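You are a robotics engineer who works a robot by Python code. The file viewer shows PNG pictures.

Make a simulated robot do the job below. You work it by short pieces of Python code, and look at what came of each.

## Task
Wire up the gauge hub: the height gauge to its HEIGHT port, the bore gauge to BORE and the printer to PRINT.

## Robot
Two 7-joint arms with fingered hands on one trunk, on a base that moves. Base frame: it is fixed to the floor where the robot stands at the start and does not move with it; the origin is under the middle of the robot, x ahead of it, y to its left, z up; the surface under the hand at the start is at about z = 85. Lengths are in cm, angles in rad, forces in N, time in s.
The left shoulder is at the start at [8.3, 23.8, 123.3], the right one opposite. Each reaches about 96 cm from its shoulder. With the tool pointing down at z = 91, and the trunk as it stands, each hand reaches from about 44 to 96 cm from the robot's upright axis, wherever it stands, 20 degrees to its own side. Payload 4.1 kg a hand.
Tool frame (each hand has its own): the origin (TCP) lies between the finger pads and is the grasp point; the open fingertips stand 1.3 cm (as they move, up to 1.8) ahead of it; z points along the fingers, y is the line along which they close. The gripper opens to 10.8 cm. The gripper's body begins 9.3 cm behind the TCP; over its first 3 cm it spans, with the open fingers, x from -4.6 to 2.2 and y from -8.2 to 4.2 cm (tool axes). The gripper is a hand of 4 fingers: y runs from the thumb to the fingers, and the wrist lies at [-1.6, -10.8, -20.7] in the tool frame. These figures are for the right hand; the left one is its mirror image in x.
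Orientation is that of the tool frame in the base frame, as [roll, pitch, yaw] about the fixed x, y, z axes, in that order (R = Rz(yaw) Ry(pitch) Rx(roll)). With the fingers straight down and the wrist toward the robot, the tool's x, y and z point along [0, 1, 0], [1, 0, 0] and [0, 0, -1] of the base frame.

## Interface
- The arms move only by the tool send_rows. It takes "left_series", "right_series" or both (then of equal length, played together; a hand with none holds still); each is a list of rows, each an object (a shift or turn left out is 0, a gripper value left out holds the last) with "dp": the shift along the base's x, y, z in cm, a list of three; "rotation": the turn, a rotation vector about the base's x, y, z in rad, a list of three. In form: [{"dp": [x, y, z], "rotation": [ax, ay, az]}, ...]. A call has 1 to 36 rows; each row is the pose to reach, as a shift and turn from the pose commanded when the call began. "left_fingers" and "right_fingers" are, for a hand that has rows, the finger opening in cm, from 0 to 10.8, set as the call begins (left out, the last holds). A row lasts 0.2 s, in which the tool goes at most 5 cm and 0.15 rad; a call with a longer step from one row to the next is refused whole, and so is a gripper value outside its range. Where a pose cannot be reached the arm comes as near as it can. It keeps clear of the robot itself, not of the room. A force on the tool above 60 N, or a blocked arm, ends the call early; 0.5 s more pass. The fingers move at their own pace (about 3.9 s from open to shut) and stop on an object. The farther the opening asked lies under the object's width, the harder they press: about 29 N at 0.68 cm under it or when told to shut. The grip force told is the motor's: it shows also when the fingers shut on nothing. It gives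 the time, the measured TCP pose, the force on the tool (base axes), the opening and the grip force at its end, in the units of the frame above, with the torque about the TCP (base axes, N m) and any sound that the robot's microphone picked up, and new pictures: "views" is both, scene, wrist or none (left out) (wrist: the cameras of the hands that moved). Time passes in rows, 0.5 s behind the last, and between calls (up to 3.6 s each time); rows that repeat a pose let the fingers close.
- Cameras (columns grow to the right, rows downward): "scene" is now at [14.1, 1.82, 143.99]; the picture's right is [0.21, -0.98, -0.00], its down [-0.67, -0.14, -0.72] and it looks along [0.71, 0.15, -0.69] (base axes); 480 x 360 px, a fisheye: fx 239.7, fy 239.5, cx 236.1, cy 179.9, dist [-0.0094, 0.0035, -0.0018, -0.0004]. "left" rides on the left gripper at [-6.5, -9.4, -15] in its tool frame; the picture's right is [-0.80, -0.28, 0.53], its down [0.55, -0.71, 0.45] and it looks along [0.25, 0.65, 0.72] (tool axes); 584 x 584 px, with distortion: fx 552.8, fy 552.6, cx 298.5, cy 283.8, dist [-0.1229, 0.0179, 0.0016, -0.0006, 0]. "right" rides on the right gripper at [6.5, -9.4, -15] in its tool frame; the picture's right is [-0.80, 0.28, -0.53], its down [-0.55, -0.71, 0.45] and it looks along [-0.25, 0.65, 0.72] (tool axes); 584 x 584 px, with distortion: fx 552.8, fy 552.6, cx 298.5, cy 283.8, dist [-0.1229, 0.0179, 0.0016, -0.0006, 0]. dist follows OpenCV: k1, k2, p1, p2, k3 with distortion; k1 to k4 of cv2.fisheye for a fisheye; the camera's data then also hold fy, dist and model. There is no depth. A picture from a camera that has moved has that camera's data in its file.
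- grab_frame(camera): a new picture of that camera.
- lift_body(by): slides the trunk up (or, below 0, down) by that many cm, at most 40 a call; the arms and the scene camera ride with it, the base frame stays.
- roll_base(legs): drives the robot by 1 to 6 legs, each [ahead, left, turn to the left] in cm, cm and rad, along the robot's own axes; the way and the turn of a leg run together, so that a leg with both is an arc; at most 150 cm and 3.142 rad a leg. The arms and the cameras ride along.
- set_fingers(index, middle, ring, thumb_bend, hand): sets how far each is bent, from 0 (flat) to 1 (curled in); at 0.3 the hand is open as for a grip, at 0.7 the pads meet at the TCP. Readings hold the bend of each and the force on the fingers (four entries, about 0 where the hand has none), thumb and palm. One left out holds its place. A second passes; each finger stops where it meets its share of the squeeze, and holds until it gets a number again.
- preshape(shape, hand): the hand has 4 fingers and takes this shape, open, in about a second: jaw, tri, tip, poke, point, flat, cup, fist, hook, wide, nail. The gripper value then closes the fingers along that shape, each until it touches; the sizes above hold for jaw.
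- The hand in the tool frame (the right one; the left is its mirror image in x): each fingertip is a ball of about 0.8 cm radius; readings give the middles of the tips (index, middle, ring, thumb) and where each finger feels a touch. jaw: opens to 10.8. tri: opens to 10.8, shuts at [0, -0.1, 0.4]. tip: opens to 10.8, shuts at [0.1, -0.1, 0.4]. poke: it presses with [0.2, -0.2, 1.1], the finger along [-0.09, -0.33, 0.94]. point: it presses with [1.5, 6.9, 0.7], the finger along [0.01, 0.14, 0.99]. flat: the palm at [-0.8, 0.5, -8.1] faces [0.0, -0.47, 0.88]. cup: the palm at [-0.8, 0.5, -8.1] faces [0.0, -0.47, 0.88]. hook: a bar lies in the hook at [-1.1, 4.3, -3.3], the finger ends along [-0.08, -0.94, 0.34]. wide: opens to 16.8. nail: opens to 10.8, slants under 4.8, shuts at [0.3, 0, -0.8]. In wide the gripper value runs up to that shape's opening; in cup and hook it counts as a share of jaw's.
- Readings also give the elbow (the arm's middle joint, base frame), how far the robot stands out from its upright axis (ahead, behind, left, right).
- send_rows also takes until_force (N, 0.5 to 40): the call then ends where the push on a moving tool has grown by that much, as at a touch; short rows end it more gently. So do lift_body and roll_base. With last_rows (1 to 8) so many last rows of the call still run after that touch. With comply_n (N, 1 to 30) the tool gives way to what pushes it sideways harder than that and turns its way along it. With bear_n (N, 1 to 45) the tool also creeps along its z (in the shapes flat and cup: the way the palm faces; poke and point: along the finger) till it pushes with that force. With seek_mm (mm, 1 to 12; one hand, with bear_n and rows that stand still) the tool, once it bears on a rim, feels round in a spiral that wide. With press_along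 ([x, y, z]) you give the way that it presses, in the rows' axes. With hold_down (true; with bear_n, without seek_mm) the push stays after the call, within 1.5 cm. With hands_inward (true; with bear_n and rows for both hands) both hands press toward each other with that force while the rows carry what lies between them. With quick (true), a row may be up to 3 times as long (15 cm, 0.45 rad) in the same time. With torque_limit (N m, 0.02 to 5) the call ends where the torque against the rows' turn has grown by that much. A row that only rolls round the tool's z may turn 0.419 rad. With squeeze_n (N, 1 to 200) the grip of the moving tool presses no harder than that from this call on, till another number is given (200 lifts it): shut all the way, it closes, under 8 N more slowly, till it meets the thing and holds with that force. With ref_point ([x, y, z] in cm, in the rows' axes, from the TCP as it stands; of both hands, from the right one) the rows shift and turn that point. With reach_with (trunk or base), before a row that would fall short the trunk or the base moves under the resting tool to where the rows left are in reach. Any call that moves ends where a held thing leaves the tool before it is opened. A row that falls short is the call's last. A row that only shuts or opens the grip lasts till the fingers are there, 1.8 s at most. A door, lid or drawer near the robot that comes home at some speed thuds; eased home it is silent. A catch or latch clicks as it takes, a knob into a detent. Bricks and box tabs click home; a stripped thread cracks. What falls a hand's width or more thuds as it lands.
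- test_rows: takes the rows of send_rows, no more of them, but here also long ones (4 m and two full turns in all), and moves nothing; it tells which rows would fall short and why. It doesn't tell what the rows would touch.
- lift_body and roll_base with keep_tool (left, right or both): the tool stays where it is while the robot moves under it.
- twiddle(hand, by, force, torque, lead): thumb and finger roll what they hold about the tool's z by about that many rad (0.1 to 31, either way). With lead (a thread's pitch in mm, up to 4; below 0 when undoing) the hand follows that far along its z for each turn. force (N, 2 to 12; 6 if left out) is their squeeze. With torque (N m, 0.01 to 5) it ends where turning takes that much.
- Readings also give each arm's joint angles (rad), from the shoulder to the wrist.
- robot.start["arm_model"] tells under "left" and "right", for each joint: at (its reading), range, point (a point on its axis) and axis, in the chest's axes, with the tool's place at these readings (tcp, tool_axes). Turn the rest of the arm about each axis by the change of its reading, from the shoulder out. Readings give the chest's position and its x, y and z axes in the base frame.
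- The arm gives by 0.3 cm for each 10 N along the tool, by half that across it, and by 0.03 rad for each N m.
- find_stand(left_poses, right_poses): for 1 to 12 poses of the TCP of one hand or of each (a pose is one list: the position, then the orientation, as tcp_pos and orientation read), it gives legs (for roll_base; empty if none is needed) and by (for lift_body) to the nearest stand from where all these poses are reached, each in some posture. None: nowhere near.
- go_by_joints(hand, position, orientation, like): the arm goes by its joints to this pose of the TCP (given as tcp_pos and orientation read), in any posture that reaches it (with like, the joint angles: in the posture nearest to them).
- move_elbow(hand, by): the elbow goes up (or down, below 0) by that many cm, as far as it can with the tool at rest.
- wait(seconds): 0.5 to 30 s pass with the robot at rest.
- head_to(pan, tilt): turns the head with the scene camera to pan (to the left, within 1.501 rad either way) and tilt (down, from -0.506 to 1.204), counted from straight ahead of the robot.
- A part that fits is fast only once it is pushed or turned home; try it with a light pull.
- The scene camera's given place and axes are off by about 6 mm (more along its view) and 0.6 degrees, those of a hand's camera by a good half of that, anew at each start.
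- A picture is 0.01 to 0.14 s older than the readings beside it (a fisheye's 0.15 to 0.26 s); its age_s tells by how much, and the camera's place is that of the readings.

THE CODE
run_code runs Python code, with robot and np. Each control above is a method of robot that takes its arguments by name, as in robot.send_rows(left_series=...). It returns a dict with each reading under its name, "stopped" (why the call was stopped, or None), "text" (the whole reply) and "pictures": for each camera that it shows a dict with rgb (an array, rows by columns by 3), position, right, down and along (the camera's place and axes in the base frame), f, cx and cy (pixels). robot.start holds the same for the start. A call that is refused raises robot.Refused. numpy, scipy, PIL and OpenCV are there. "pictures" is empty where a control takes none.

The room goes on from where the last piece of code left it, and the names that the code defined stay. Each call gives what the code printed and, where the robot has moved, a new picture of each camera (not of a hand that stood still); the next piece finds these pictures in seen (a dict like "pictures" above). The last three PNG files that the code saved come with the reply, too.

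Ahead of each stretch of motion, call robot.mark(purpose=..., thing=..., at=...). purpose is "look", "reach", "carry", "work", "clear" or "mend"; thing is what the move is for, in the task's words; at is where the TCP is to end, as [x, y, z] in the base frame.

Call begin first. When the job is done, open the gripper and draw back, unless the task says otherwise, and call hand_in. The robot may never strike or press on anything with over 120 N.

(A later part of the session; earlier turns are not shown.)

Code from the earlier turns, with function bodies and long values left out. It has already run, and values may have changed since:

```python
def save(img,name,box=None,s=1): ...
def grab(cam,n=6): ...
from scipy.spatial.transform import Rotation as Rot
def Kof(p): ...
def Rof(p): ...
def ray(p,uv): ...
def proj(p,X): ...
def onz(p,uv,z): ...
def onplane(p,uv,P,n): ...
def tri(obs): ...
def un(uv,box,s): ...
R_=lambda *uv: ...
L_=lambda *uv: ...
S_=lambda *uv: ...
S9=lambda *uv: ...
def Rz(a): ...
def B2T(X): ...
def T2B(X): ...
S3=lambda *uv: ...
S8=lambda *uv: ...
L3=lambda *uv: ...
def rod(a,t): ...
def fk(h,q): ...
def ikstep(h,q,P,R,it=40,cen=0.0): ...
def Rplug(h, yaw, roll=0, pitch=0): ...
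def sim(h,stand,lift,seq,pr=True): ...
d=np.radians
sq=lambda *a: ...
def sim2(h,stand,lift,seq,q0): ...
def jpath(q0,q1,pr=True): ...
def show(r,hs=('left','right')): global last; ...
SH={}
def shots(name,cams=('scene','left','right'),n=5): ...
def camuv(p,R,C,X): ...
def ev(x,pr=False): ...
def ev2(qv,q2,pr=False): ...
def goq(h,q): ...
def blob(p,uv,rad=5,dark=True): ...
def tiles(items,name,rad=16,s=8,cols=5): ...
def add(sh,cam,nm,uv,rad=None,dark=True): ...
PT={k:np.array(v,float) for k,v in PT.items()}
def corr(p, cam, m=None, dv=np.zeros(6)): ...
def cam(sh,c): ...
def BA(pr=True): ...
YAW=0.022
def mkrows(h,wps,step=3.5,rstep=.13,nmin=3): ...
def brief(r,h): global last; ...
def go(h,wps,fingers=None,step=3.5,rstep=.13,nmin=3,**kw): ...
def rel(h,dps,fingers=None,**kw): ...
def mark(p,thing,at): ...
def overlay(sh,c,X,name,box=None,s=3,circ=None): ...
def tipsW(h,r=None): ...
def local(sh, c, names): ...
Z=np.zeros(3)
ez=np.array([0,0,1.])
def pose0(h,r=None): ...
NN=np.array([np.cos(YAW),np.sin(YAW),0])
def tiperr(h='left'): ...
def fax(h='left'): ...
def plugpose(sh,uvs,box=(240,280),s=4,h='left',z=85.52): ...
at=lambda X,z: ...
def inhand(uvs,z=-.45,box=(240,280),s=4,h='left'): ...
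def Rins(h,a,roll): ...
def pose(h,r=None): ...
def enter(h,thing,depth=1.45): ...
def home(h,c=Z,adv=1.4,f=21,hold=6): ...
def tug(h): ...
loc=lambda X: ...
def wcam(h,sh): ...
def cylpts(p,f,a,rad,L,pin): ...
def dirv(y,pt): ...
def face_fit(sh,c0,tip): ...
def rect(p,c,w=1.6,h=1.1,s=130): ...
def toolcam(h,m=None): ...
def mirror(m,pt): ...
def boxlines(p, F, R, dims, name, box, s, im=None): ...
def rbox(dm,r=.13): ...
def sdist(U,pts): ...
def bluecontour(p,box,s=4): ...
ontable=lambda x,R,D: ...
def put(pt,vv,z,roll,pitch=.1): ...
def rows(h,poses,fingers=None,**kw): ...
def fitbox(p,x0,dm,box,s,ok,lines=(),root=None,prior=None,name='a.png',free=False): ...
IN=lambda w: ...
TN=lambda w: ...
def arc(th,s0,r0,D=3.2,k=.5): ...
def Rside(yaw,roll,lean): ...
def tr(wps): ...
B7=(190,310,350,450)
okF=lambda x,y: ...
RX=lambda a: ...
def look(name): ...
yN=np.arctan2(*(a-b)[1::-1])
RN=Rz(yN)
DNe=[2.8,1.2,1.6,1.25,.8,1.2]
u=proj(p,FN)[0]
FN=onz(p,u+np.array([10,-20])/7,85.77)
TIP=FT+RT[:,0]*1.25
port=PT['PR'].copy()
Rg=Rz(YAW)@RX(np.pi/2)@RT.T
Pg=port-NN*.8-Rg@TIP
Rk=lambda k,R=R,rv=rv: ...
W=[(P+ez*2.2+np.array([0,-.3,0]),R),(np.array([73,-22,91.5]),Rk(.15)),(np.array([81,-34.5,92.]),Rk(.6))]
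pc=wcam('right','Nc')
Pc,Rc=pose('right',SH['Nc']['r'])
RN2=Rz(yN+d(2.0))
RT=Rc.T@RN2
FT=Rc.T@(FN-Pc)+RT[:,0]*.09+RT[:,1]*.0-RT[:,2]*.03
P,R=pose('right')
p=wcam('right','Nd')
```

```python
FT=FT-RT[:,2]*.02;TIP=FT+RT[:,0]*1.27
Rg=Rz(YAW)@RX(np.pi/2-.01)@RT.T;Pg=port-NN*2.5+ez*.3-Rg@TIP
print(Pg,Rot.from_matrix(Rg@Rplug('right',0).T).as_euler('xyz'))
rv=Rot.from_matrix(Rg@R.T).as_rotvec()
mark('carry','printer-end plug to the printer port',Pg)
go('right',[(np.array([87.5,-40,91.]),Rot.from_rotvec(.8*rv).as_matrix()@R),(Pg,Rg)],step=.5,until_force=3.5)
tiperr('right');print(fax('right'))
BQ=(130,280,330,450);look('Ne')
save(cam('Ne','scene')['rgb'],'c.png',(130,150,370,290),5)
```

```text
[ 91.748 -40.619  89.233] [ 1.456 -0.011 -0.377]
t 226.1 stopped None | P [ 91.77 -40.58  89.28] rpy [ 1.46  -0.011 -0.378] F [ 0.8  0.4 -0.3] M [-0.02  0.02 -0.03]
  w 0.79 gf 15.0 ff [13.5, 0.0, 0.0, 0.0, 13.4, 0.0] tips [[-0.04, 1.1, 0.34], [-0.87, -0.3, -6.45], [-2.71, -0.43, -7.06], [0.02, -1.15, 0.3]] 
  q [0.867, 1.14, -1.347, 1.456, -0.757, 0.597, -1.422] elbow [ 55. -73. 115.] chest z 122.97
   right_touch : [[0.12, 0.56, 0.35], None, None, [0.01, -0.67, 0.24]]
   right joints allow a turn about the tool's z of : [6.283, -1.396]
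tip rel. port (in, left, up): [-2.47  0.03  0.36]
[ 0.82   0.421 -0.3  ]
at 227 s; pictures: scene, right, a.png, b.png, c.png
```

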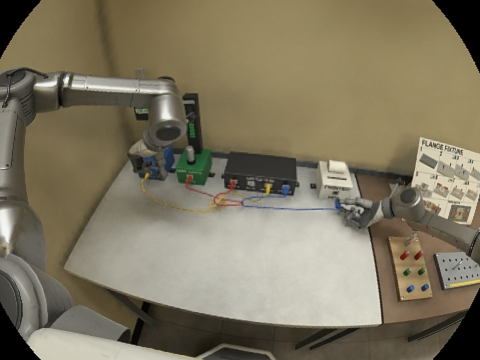

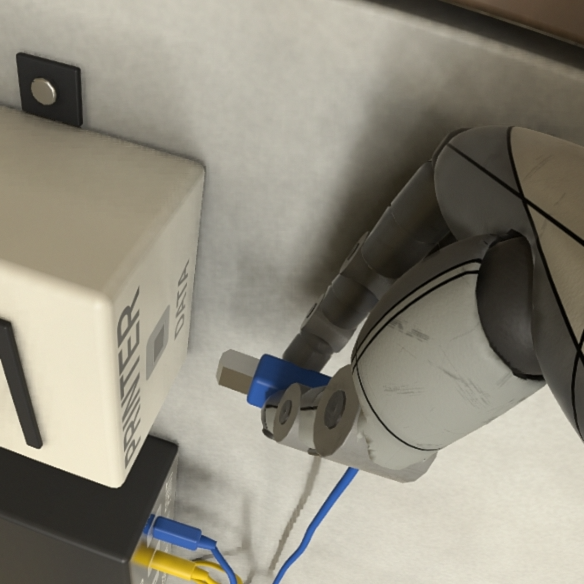

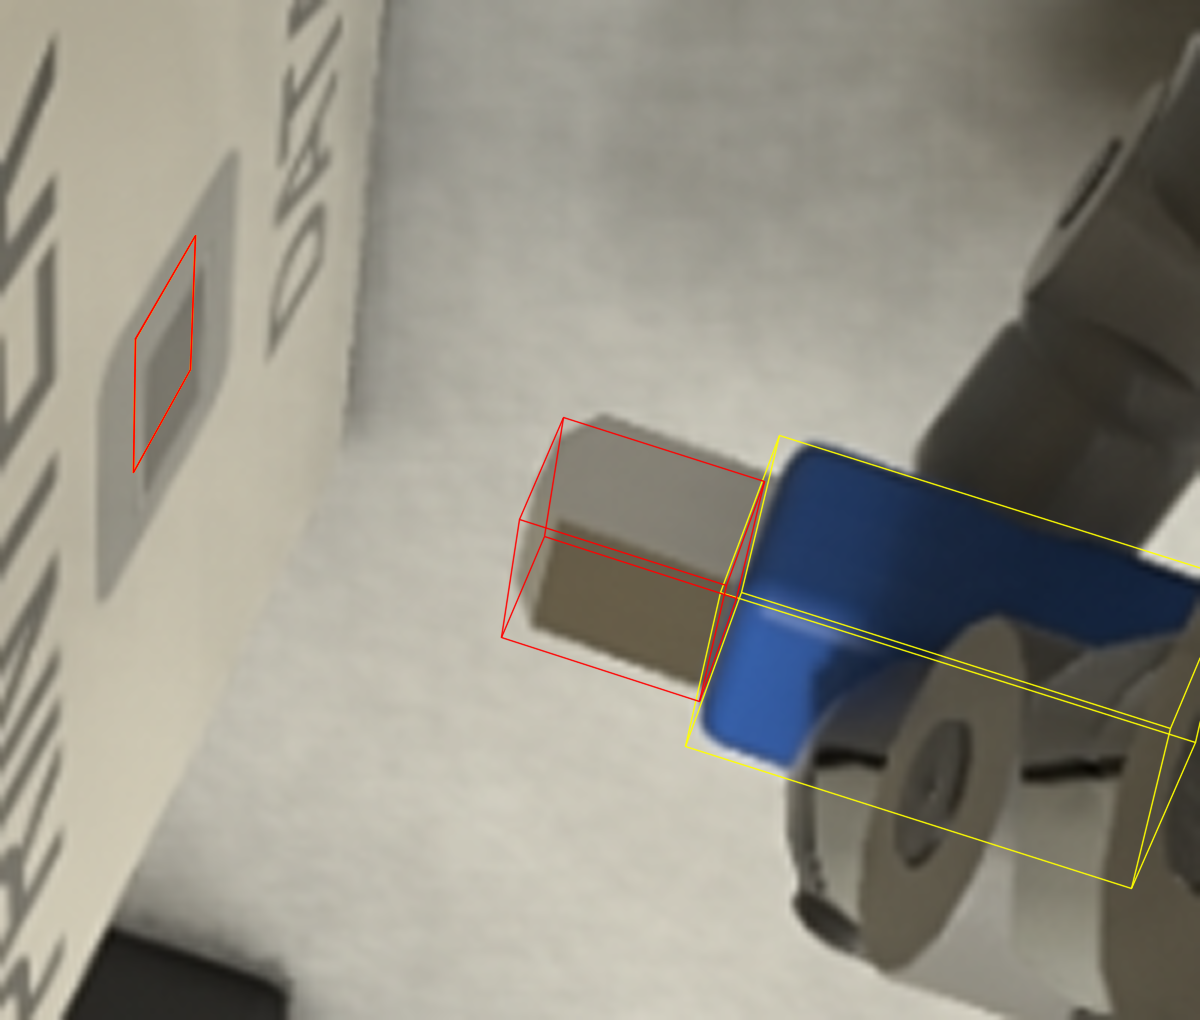

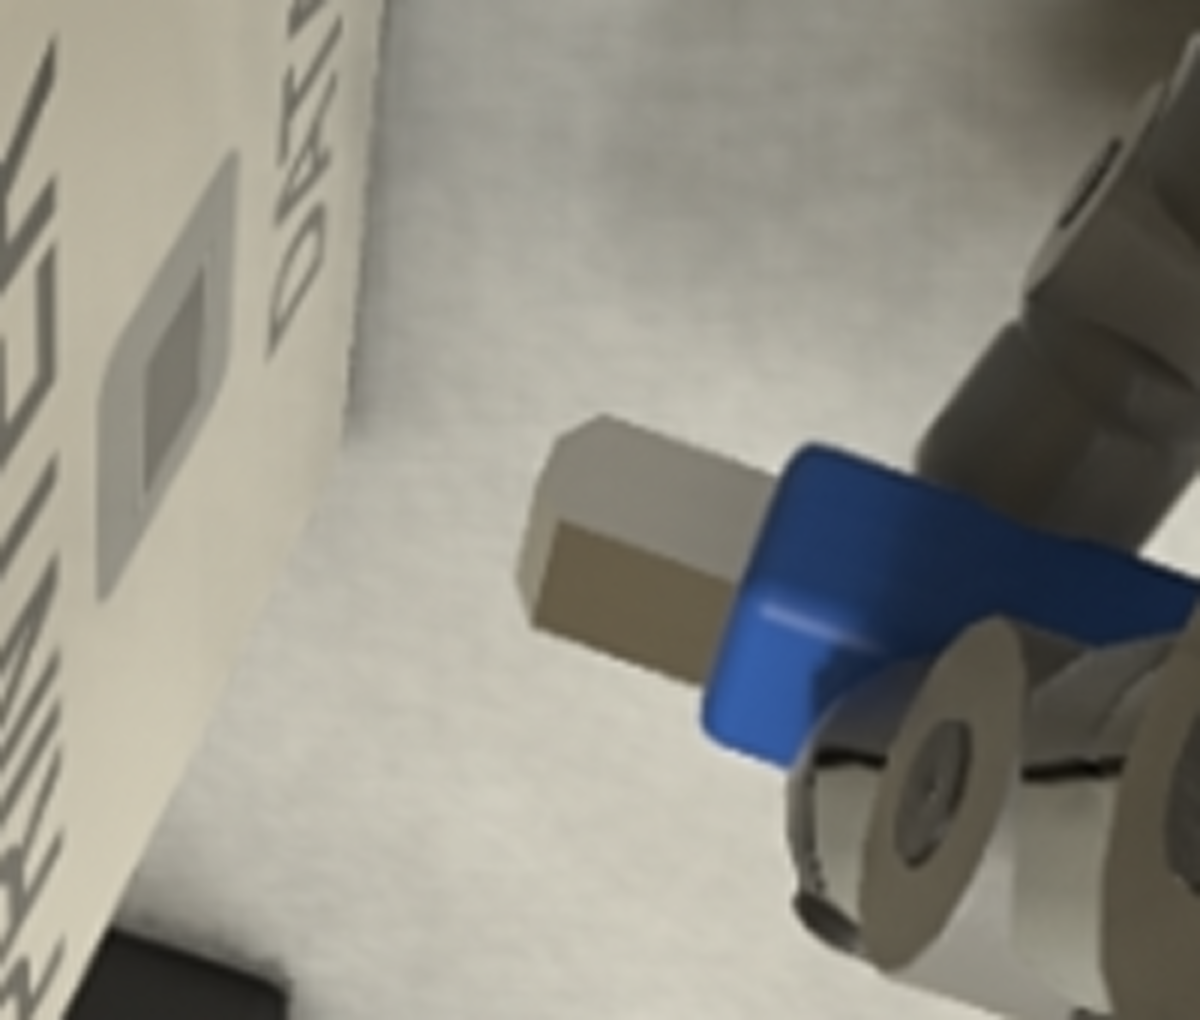

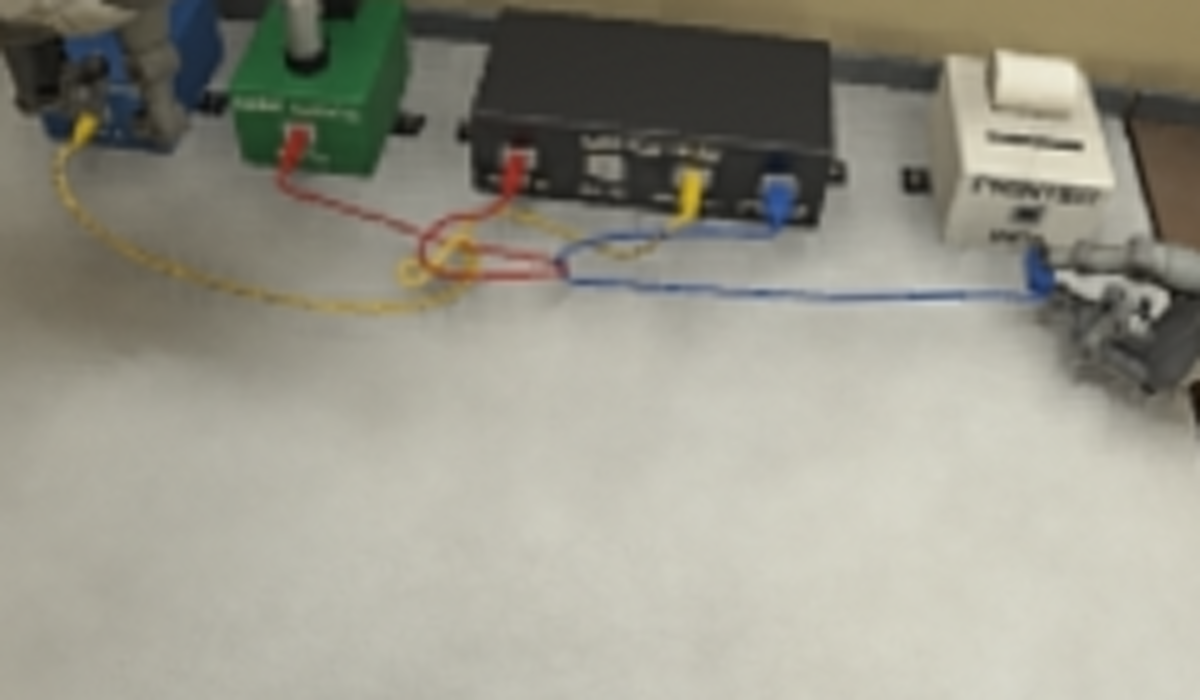

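```python
from scipy.optimize import least_squares
p=wcam('right','Ne');P,R=pose('right')
uvh=un((172,379),BQ,6)
for z in (88.8,88.89,88.93,89.):print(z,onz(p,uvh,z).round(2))
print(onplane(p,uvh,port,NN))
def fitN(p,P,R,cs,ends,FT0,RT0,sp=(.15,.04,.15),sr=(.02,.1,.02)):
    Vs=[np.array([1.1,-.4,.6]),np.array([1.1,.4,.6]),np.array([1.1,.4,-.6])]
    def mod(x):
        Rn=RT0@Rot.from_rotvec(x[3:]).as_matrix();piv=FT0-RT0[:,0]*1.55+RT0@x[:3];return piv+Rn[:,0]*1.55,Rn
    def res(x):
        F,Rn=mod(x);o=[]
        for V,c,e in zip(Vs,cs,ends):
            a,b=proj(p,[P+R@(F+Rn@V),P+R@(F+Rn@(V-[1.1,0,0]))]);o+=list((a-c)/.5);t=(b-a)/np.linalg.norm(b-a);w=e-a;o.append((t[0]*w[1]-t[1]*w[0])/.4)
        return np.r_[o,x[:3]/sp,x[3:]/sr]
    s=least_squares(res,np.zeros(6));print(s.x.round(3),s.fun.round(1));return mod(s.x)
U=lambda L,box=BQ,s=6:[np.array(un(a,box,s)) for a in L]
FT1,RT1=fitN(p,P,R,U([(605,414),(560,520),(535,626)]),U([(775,476),(735,583),(700,686)]),FT,RT)
boxlines(p,P+R@FT1,R@RT1,DNe,'a.png',BQ,6);print(R@RT1)
```

```text
88.8 [ 97.26 -39.41  88.8 ]
88.89 [ 97.23 -39.54  88.89]
88.93 [ 97.21 -39.59  88.93]
89.0 [ 97.19 -39.68  89.  ]
[ 97.282 -39.337  88.742]
[-0.058 -0.016 -0.009 -0.038 -0.046 -0.011] [ 0.2 -0.1  0.6  0.  -0.4  0.5 -0.4  0.9 -1.  -0.4 -0.4 -0.1 -1.9 -0.5 -0.5]
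[[ 1.     0.009 -0.025]
 [-0.025  0.044 -0.999]
 [-0.008  0.999  0.045]]
at 227 s; pictures: a.png
```

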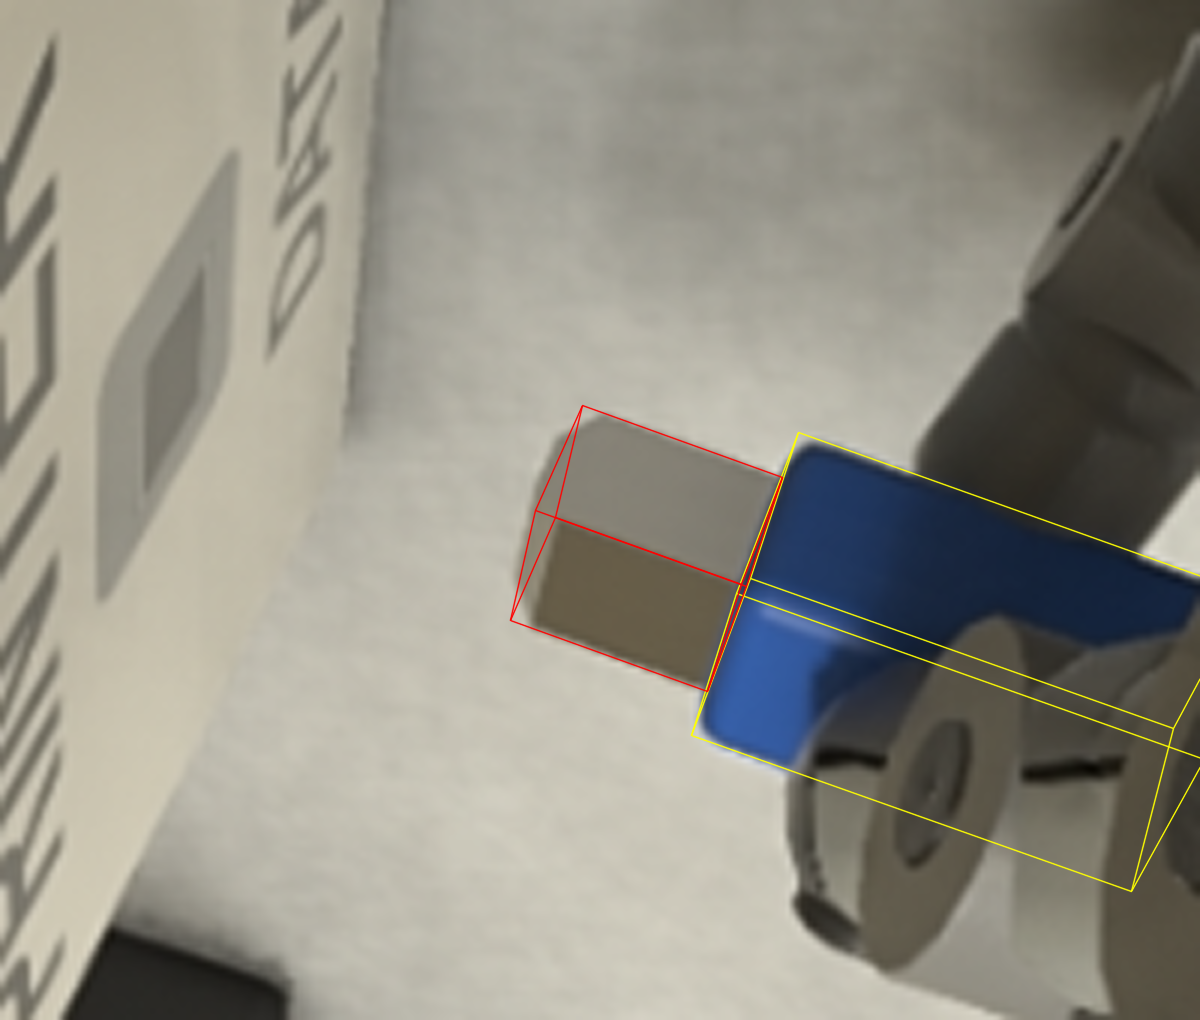

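```python
FT,RT=FT1,RT1;TIP=FT+RT[:,0]*1.28
port=np.array([97.22,-39.58,88.92])
Rg=Rz(YAW)@RX(np.pi/2-.018)@RT.T;Pg=port-NN*.6-Rg@TIP
print(Pg,Rot.from_matrix(Rg@Rplug('right',0).T).as_euler('xyz'))
mark('carry','printer-end plug to the printer port',Pg)
go('right',[(Pg,Rg)],step=.45,until_force=4,fingers=0,squeeze_n=20)
tiperr('right');look('Nf')
```

```text
[ 93.659 -40.427  88.954] [ 1.487 -0.009 -0.331]
t 228.9 stopped None | P [ 93.63 -40.35  89.  ] rpy [ 1.487 -0.009 -0.331] F [0.1 0.6 0.1] M [ 0.05  0.02 -0.05]
  w 0.73 gf 20.0 ff [17.9, 0.1, 0.0, 0.0, 17.8, 0.1] tips [[0.17, 0.99, 0.38], [-0.87, -0.3, -6.45], [-2.71, -0.43, -7.06], [0.02, -1.15, 0.3]] 
  q [0.859, 1.073, -1.307, 1.335, -0.707, 0.695, -1.522] elbow [ 57. -72. 113.] chest z 122.98
   right_touch : [[0.2, 0.59, 0.39], None, None, [0.08, -0.66, 0.29]]
   right joints allow a turn about the tool's z of : [1.396, -1.396]
tip rel. port (in, left, up): [-0.62  0.08  0.04]
at 230 s; pictures: scene, right, a.png, b.png
```

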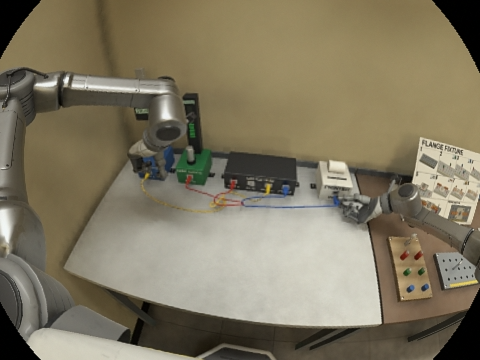

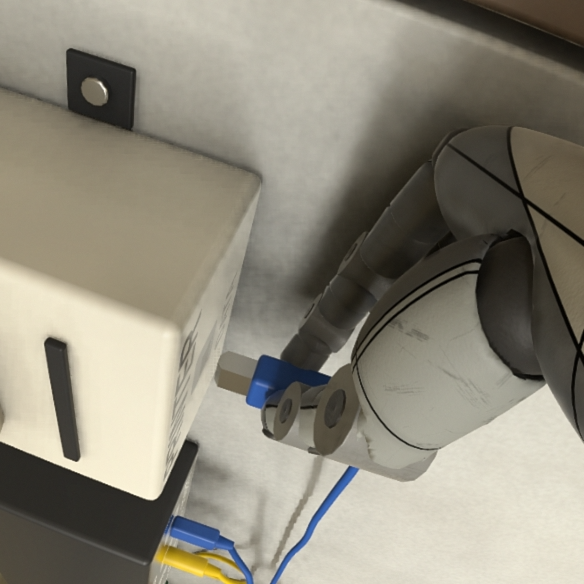

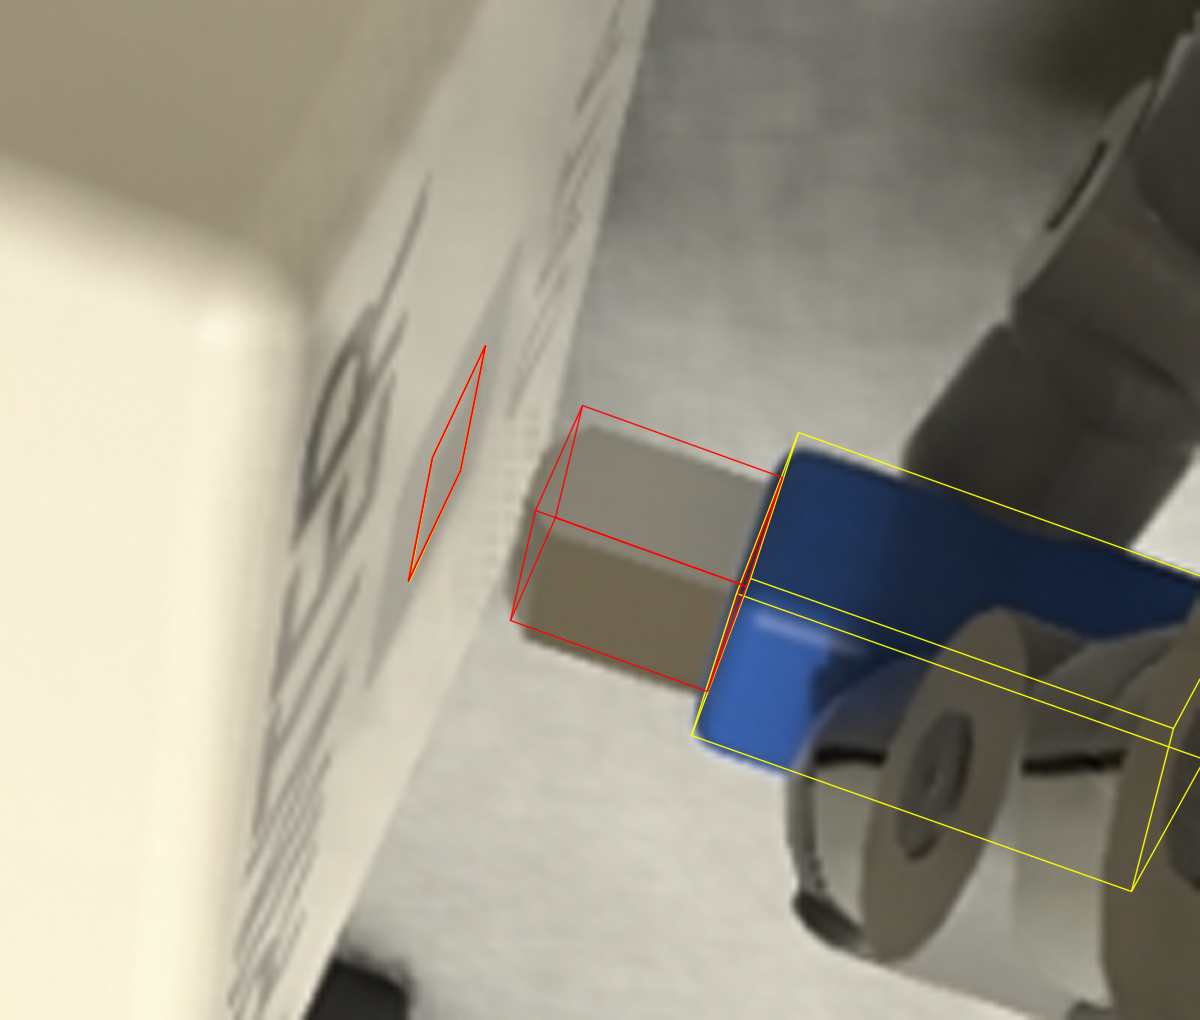

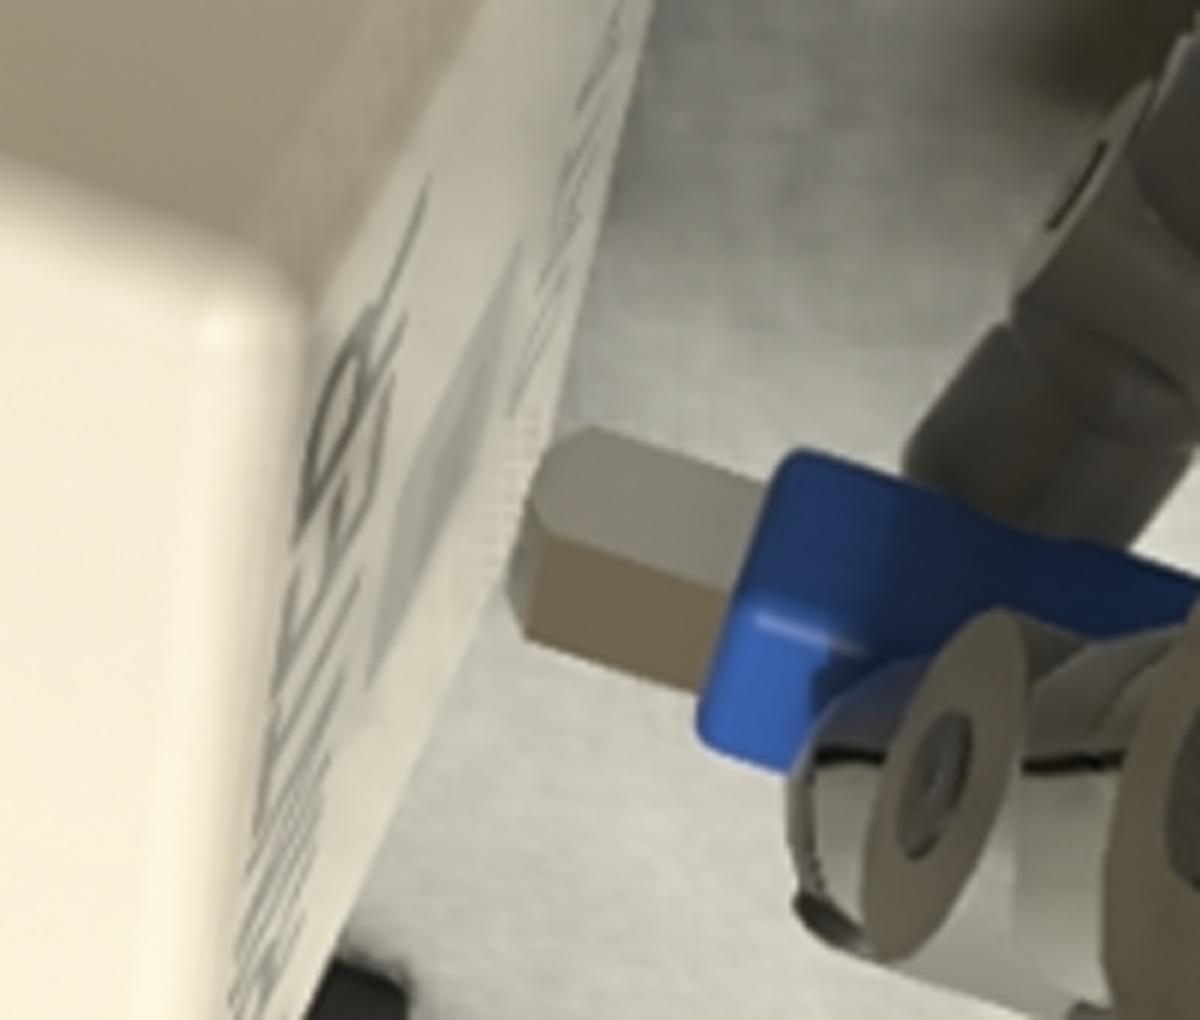

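```python
p=wcam('right','Nf');P,R=pose('right')
FT,RT=fitN(p,P,R,U([(592,426),(548,533),(527,637)]),U([(766,485),(730,592),(697,692)]),FT,RT);TIP=FT+RT[:,0]*1.28
print(R@RT);e=tiperr('right')
c=-(e-NN*(e@NN))
mark('work','printer-end plug into the printer port',P-e+NN*1.28)
xs=np.r_[.15,.3,np.arange(.42,1.9,.13)]
rel('right',[c+NN*x for x in xs],until_force=5)
tiperr('right');print(fax('right'));look('Ng')
```

```text
[ 0.041 -0.013 -0.057 -0.023  0.024  0.009] [ 0.1 -0.6  0.9 -0.2 -0.5 -0.4  0.3  0.4 -1.3  0.3 -0.3 -0.4 -1.2  0.2  0.5]
[[ 0.999 -0.01   0.046]
 [ 0.046  0.041 -0.998]
 [ 0.008  0.999  0.042]]
tip rel. port (in, left, up): [-0.58  0.2   0.05]
t 232.3 stopped stopped in row 10 (right hand): the force on the tool changed by as much as was asked; the commanded pose now lies on the row's line, as far along as the tool got | P [ 94.85 -40.46  88.91] rpy [ 1.49  -0.01  -0.331] F [1.2 1.4 1. ] M [ 0.03 -0.02 -0.01]
  w 0.74 gf 20.7 ff [19.0, 0.0, 0.0, 0.1, 19.6, 0.1] tips [[0.06, 0.98, 0.46], [-0.87, -0.3, -6.45], [-2.71, -0.43, -7.06], [0.02, -1.15, 0.3]] 
  q [0.883, 1.052, -1.332, 1.29, -0.67, 0.707, -1.552] elbow [ 57. -71. 113.] chest z 123.01
   right_touch : [[0.06, 0.53, 0.36], None, None, [0.07, -0.7, 0.27]]
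   right joints allow a turn about the tool's z of : [1.222, -1.396]
   stopped in row 10 (right hand) : the force on the tool changed by as much as was asked; the commanded pose now lies on the row's line, as far along as the tool got
tip rel. port (in, left, up): [ 0.63  0.07 -0.03]
[1.246 1.348 1.   ]
at 234 s; pictures: scene, right, a.png, b.png
```

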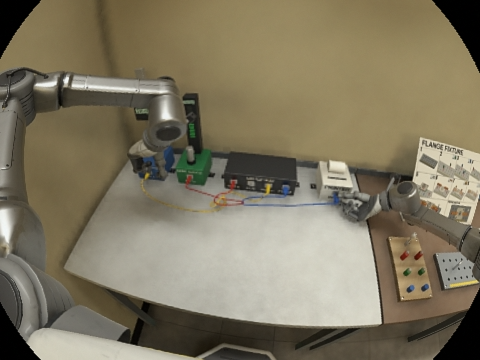

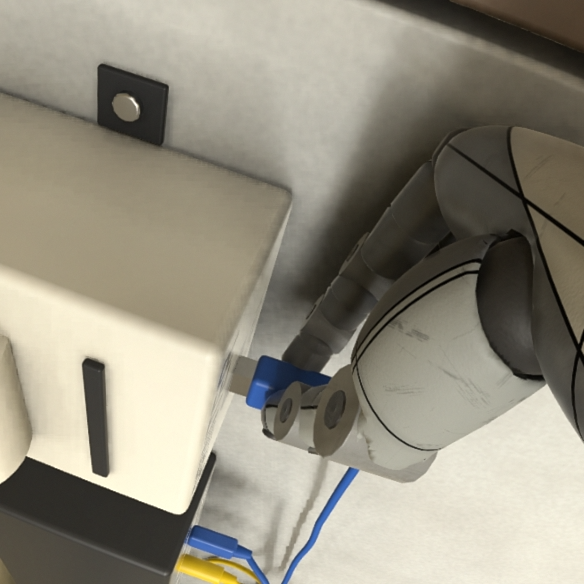

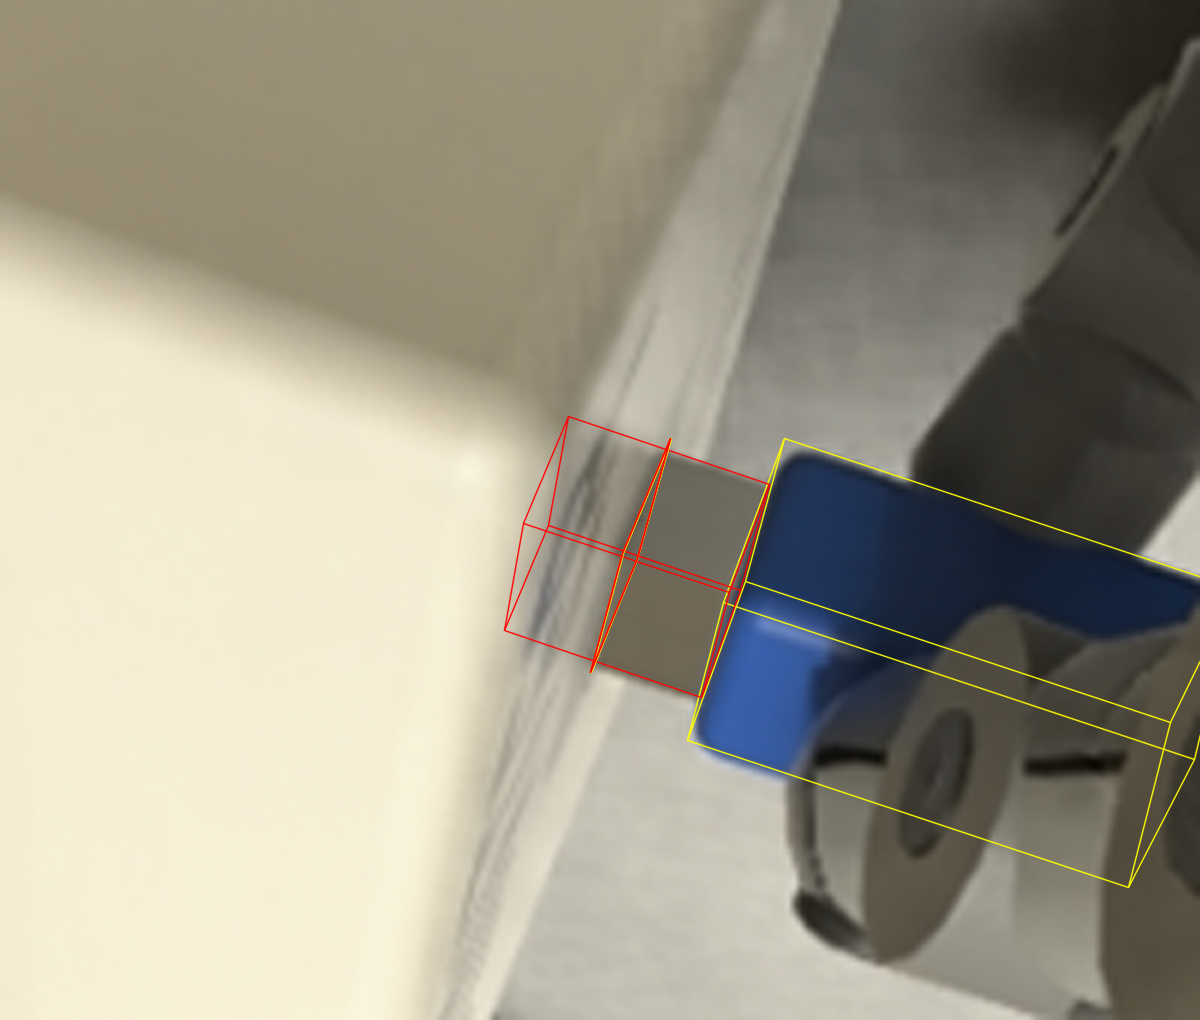

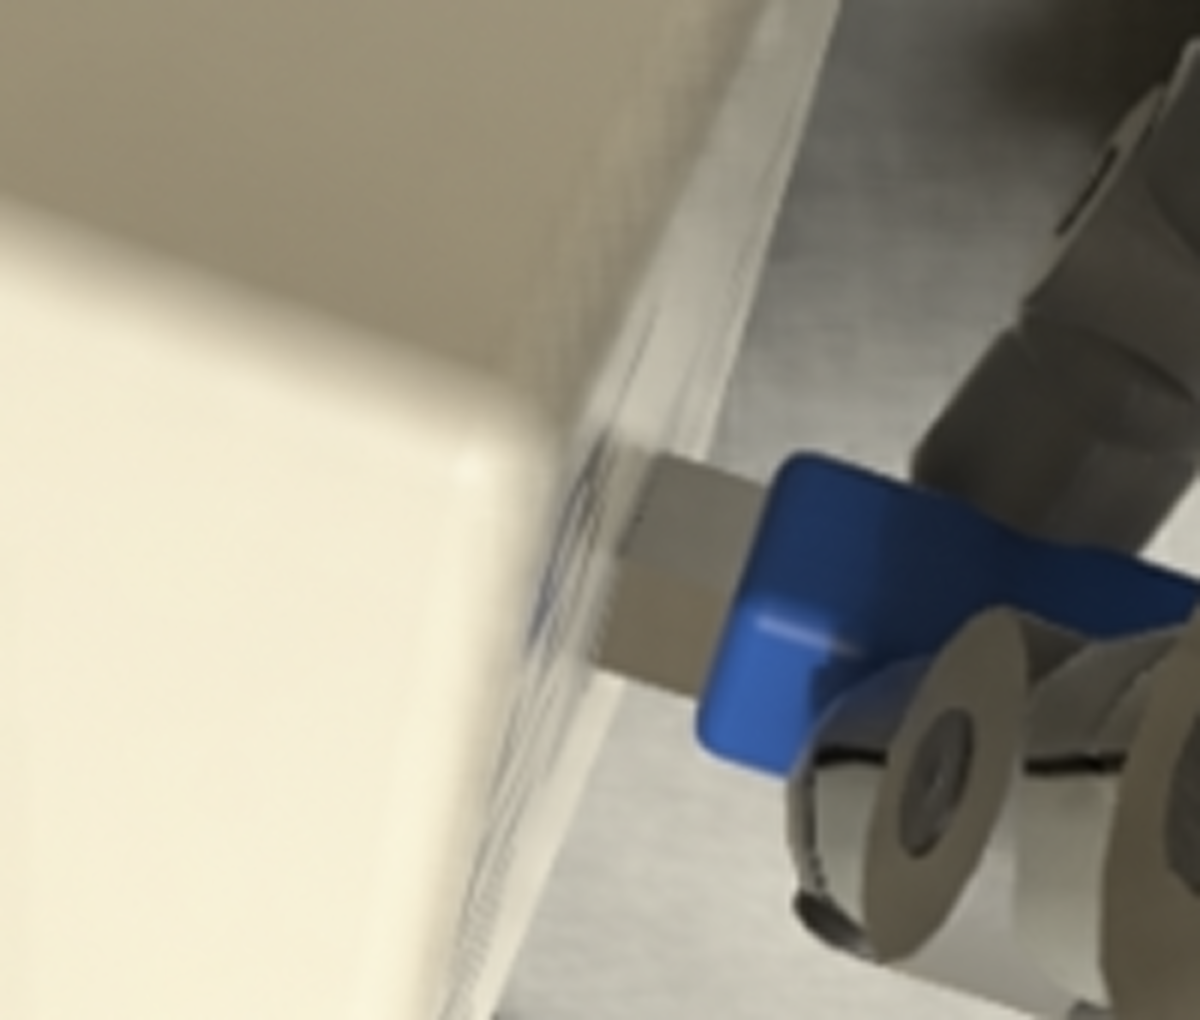

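```python
adv=1.3
rel('right',[NN*adv*x for x in np.linspace(0,1,9)[1:]]+[NN*adv]*6,fingers=0,bear_n=20,press_along=T2B(NN).tolist(),squeeze_n=27)
tiperr('right');print(fax('right'));look('Nh')
```

```text
t 241.2 stopped None | P [ 95.72 -40.57  88.79] rpy [ 1.49  -0.006 -0.323] F [-20.1  -0.2   5.4] M [ 0.06 -0.02  0.05]
  w 0.65 gf 27.1 ff [22.4, 0.0, 0.0, 0.0, 28.9, 0.1] tips [[0.17, 0.88, 0.35], [-0.87, -0.3, -6.45], [-2.71, -0.43, -7.06], [-0.02, -1.37, 0.3]] 
  q [0.895, 1.018, -1.33, 1.223, -0.661, 0.747, -1.569] elbow [ 58. -70. 112.] chest z 123.07
   left_mean force : [0.0, 0.06, 0.06]
   right_mean force : [-21.06, -5.2, 5.94]
   right_touch : [[0.12, 0.42, 0.43], None, None, [-0.08, -0.78, 0.29]]
   right joints allow a turn about the tool's z of : [1.047, -1.396]
   heard : snap
tip rel. port (in, left, up): [ 1.49 -0.03 -0.16]
[-21.692  -0.175   5.94 ]
at 241 s; pictures: scene, right, a.png, b.png
```

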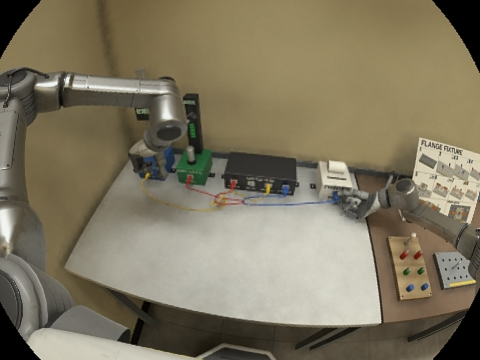

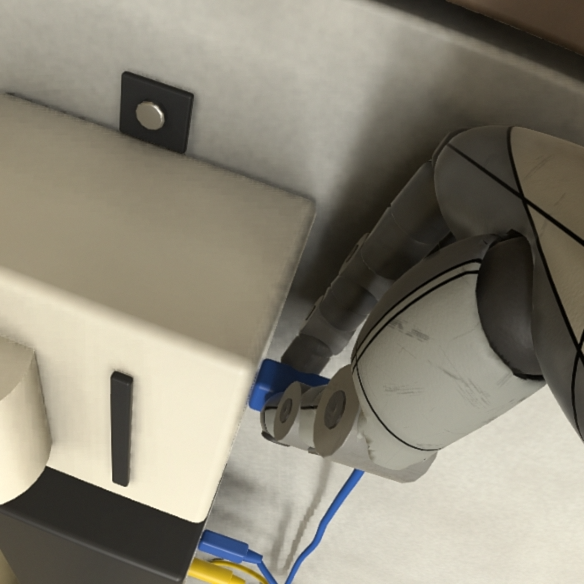

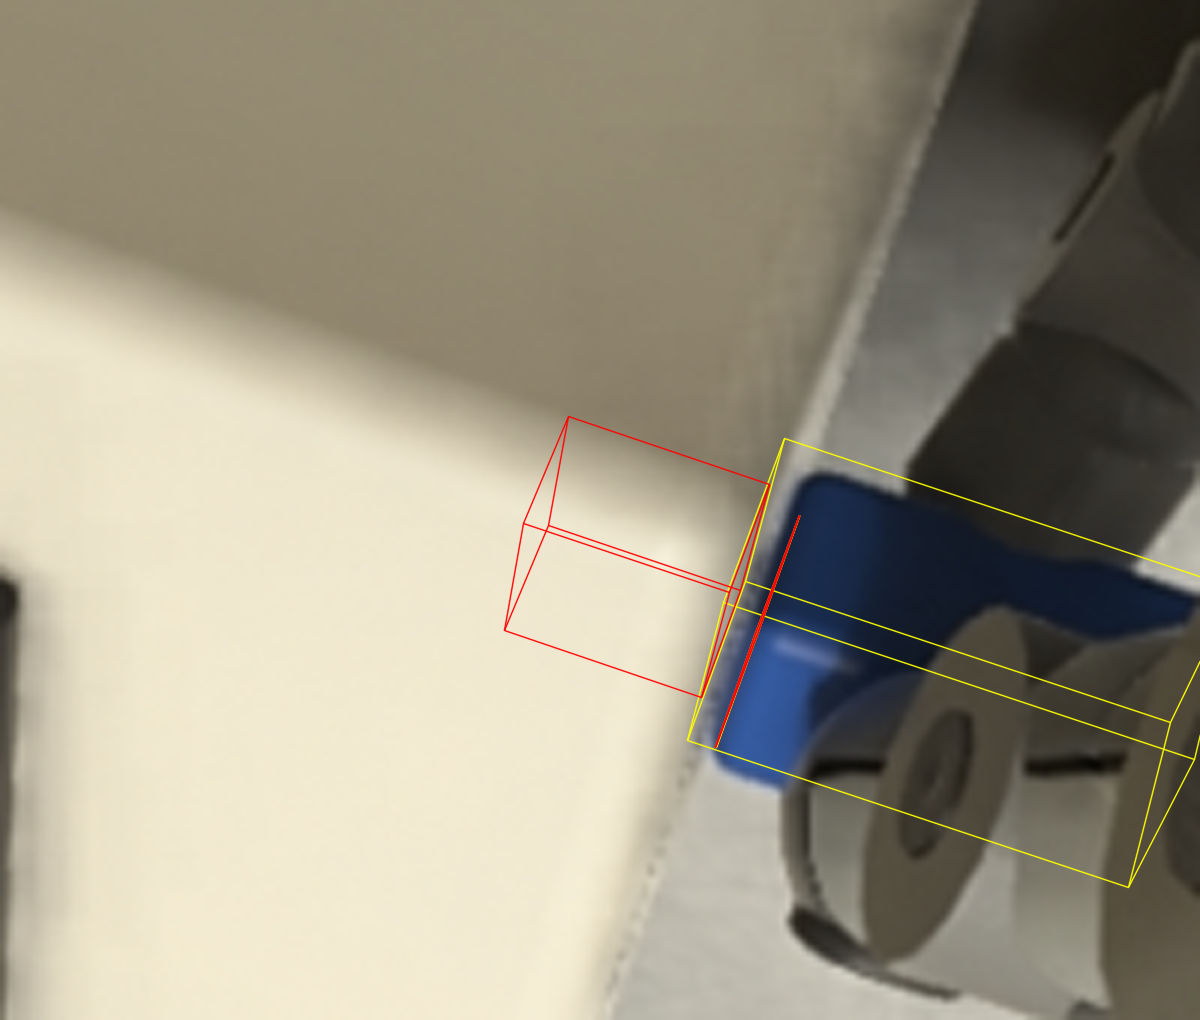

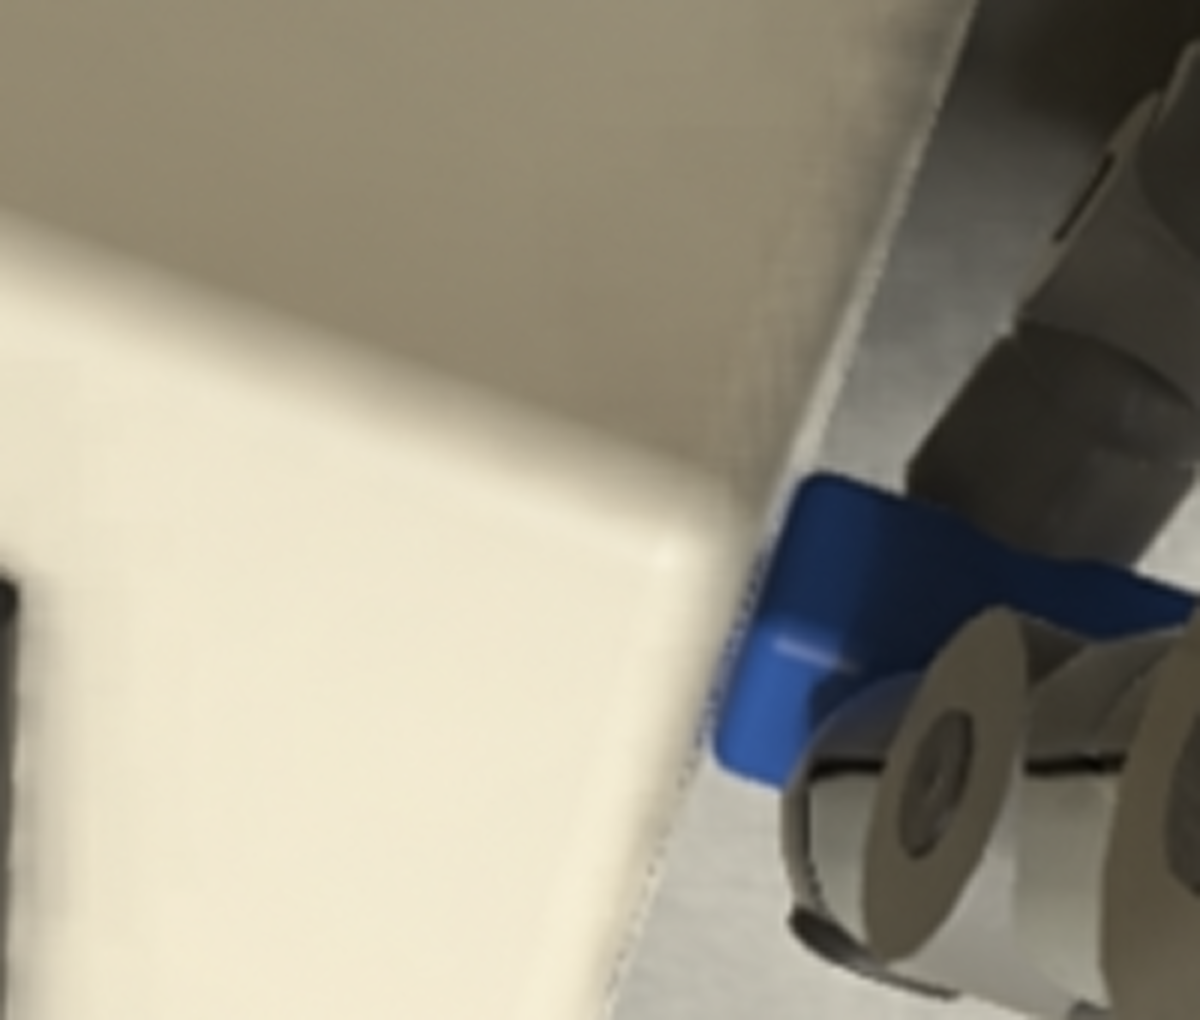

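```python
P,R=pose('right');mark('work','light pull on the plug in the printer port',P-NN*.2)
rel('right',[(-NN*1.0+ez*.12)*k for k in (.3,.6,.85,1)]);f=fax('right');print(f)
if f[0]<2:
    x=min(.4,(3.5-f[0])/20);rel('right',[-NN*x*.5,-NN*x]);print(fax('right'))
tiperr('right');look('Ni')
```

```text
t 242.5 stopped None | P [ 95.51 -40.53  88.86] rpy [ 1.488 -0.008 -0.332] F [2.4 0.9 0.4] M [ 0.01  0.01 -0.02]
  w 0.65 gf 27.3 ff [25.9, 0.0, 0.1, 0.0, 26.3, 0.0] tips [[0.11, 1.03, 0.4], [-0.87, -0.3, -6.45], [-2.71, -0.43, -7.06], [-0.01, -1.21, 0.32]] 
  q [0.89, 1.038, -1.328, 1.264, -0.672, 0.721, -1.55] elbow [ 58. -70. 113.] chest z 122.98
   right_touch : [[0.11, 0.66, 0.5], None, None, [0.12, -0.64, 0.31]]
   right joints allow a turn about the tool's z of : [1.222, -1.396]
[2.465 0.852 0.4  ]
tip rel. port (in, left, up): [ 1.29 -0.02 -0.09]
at 242 s; pictures: scene, a.png, b.png
```

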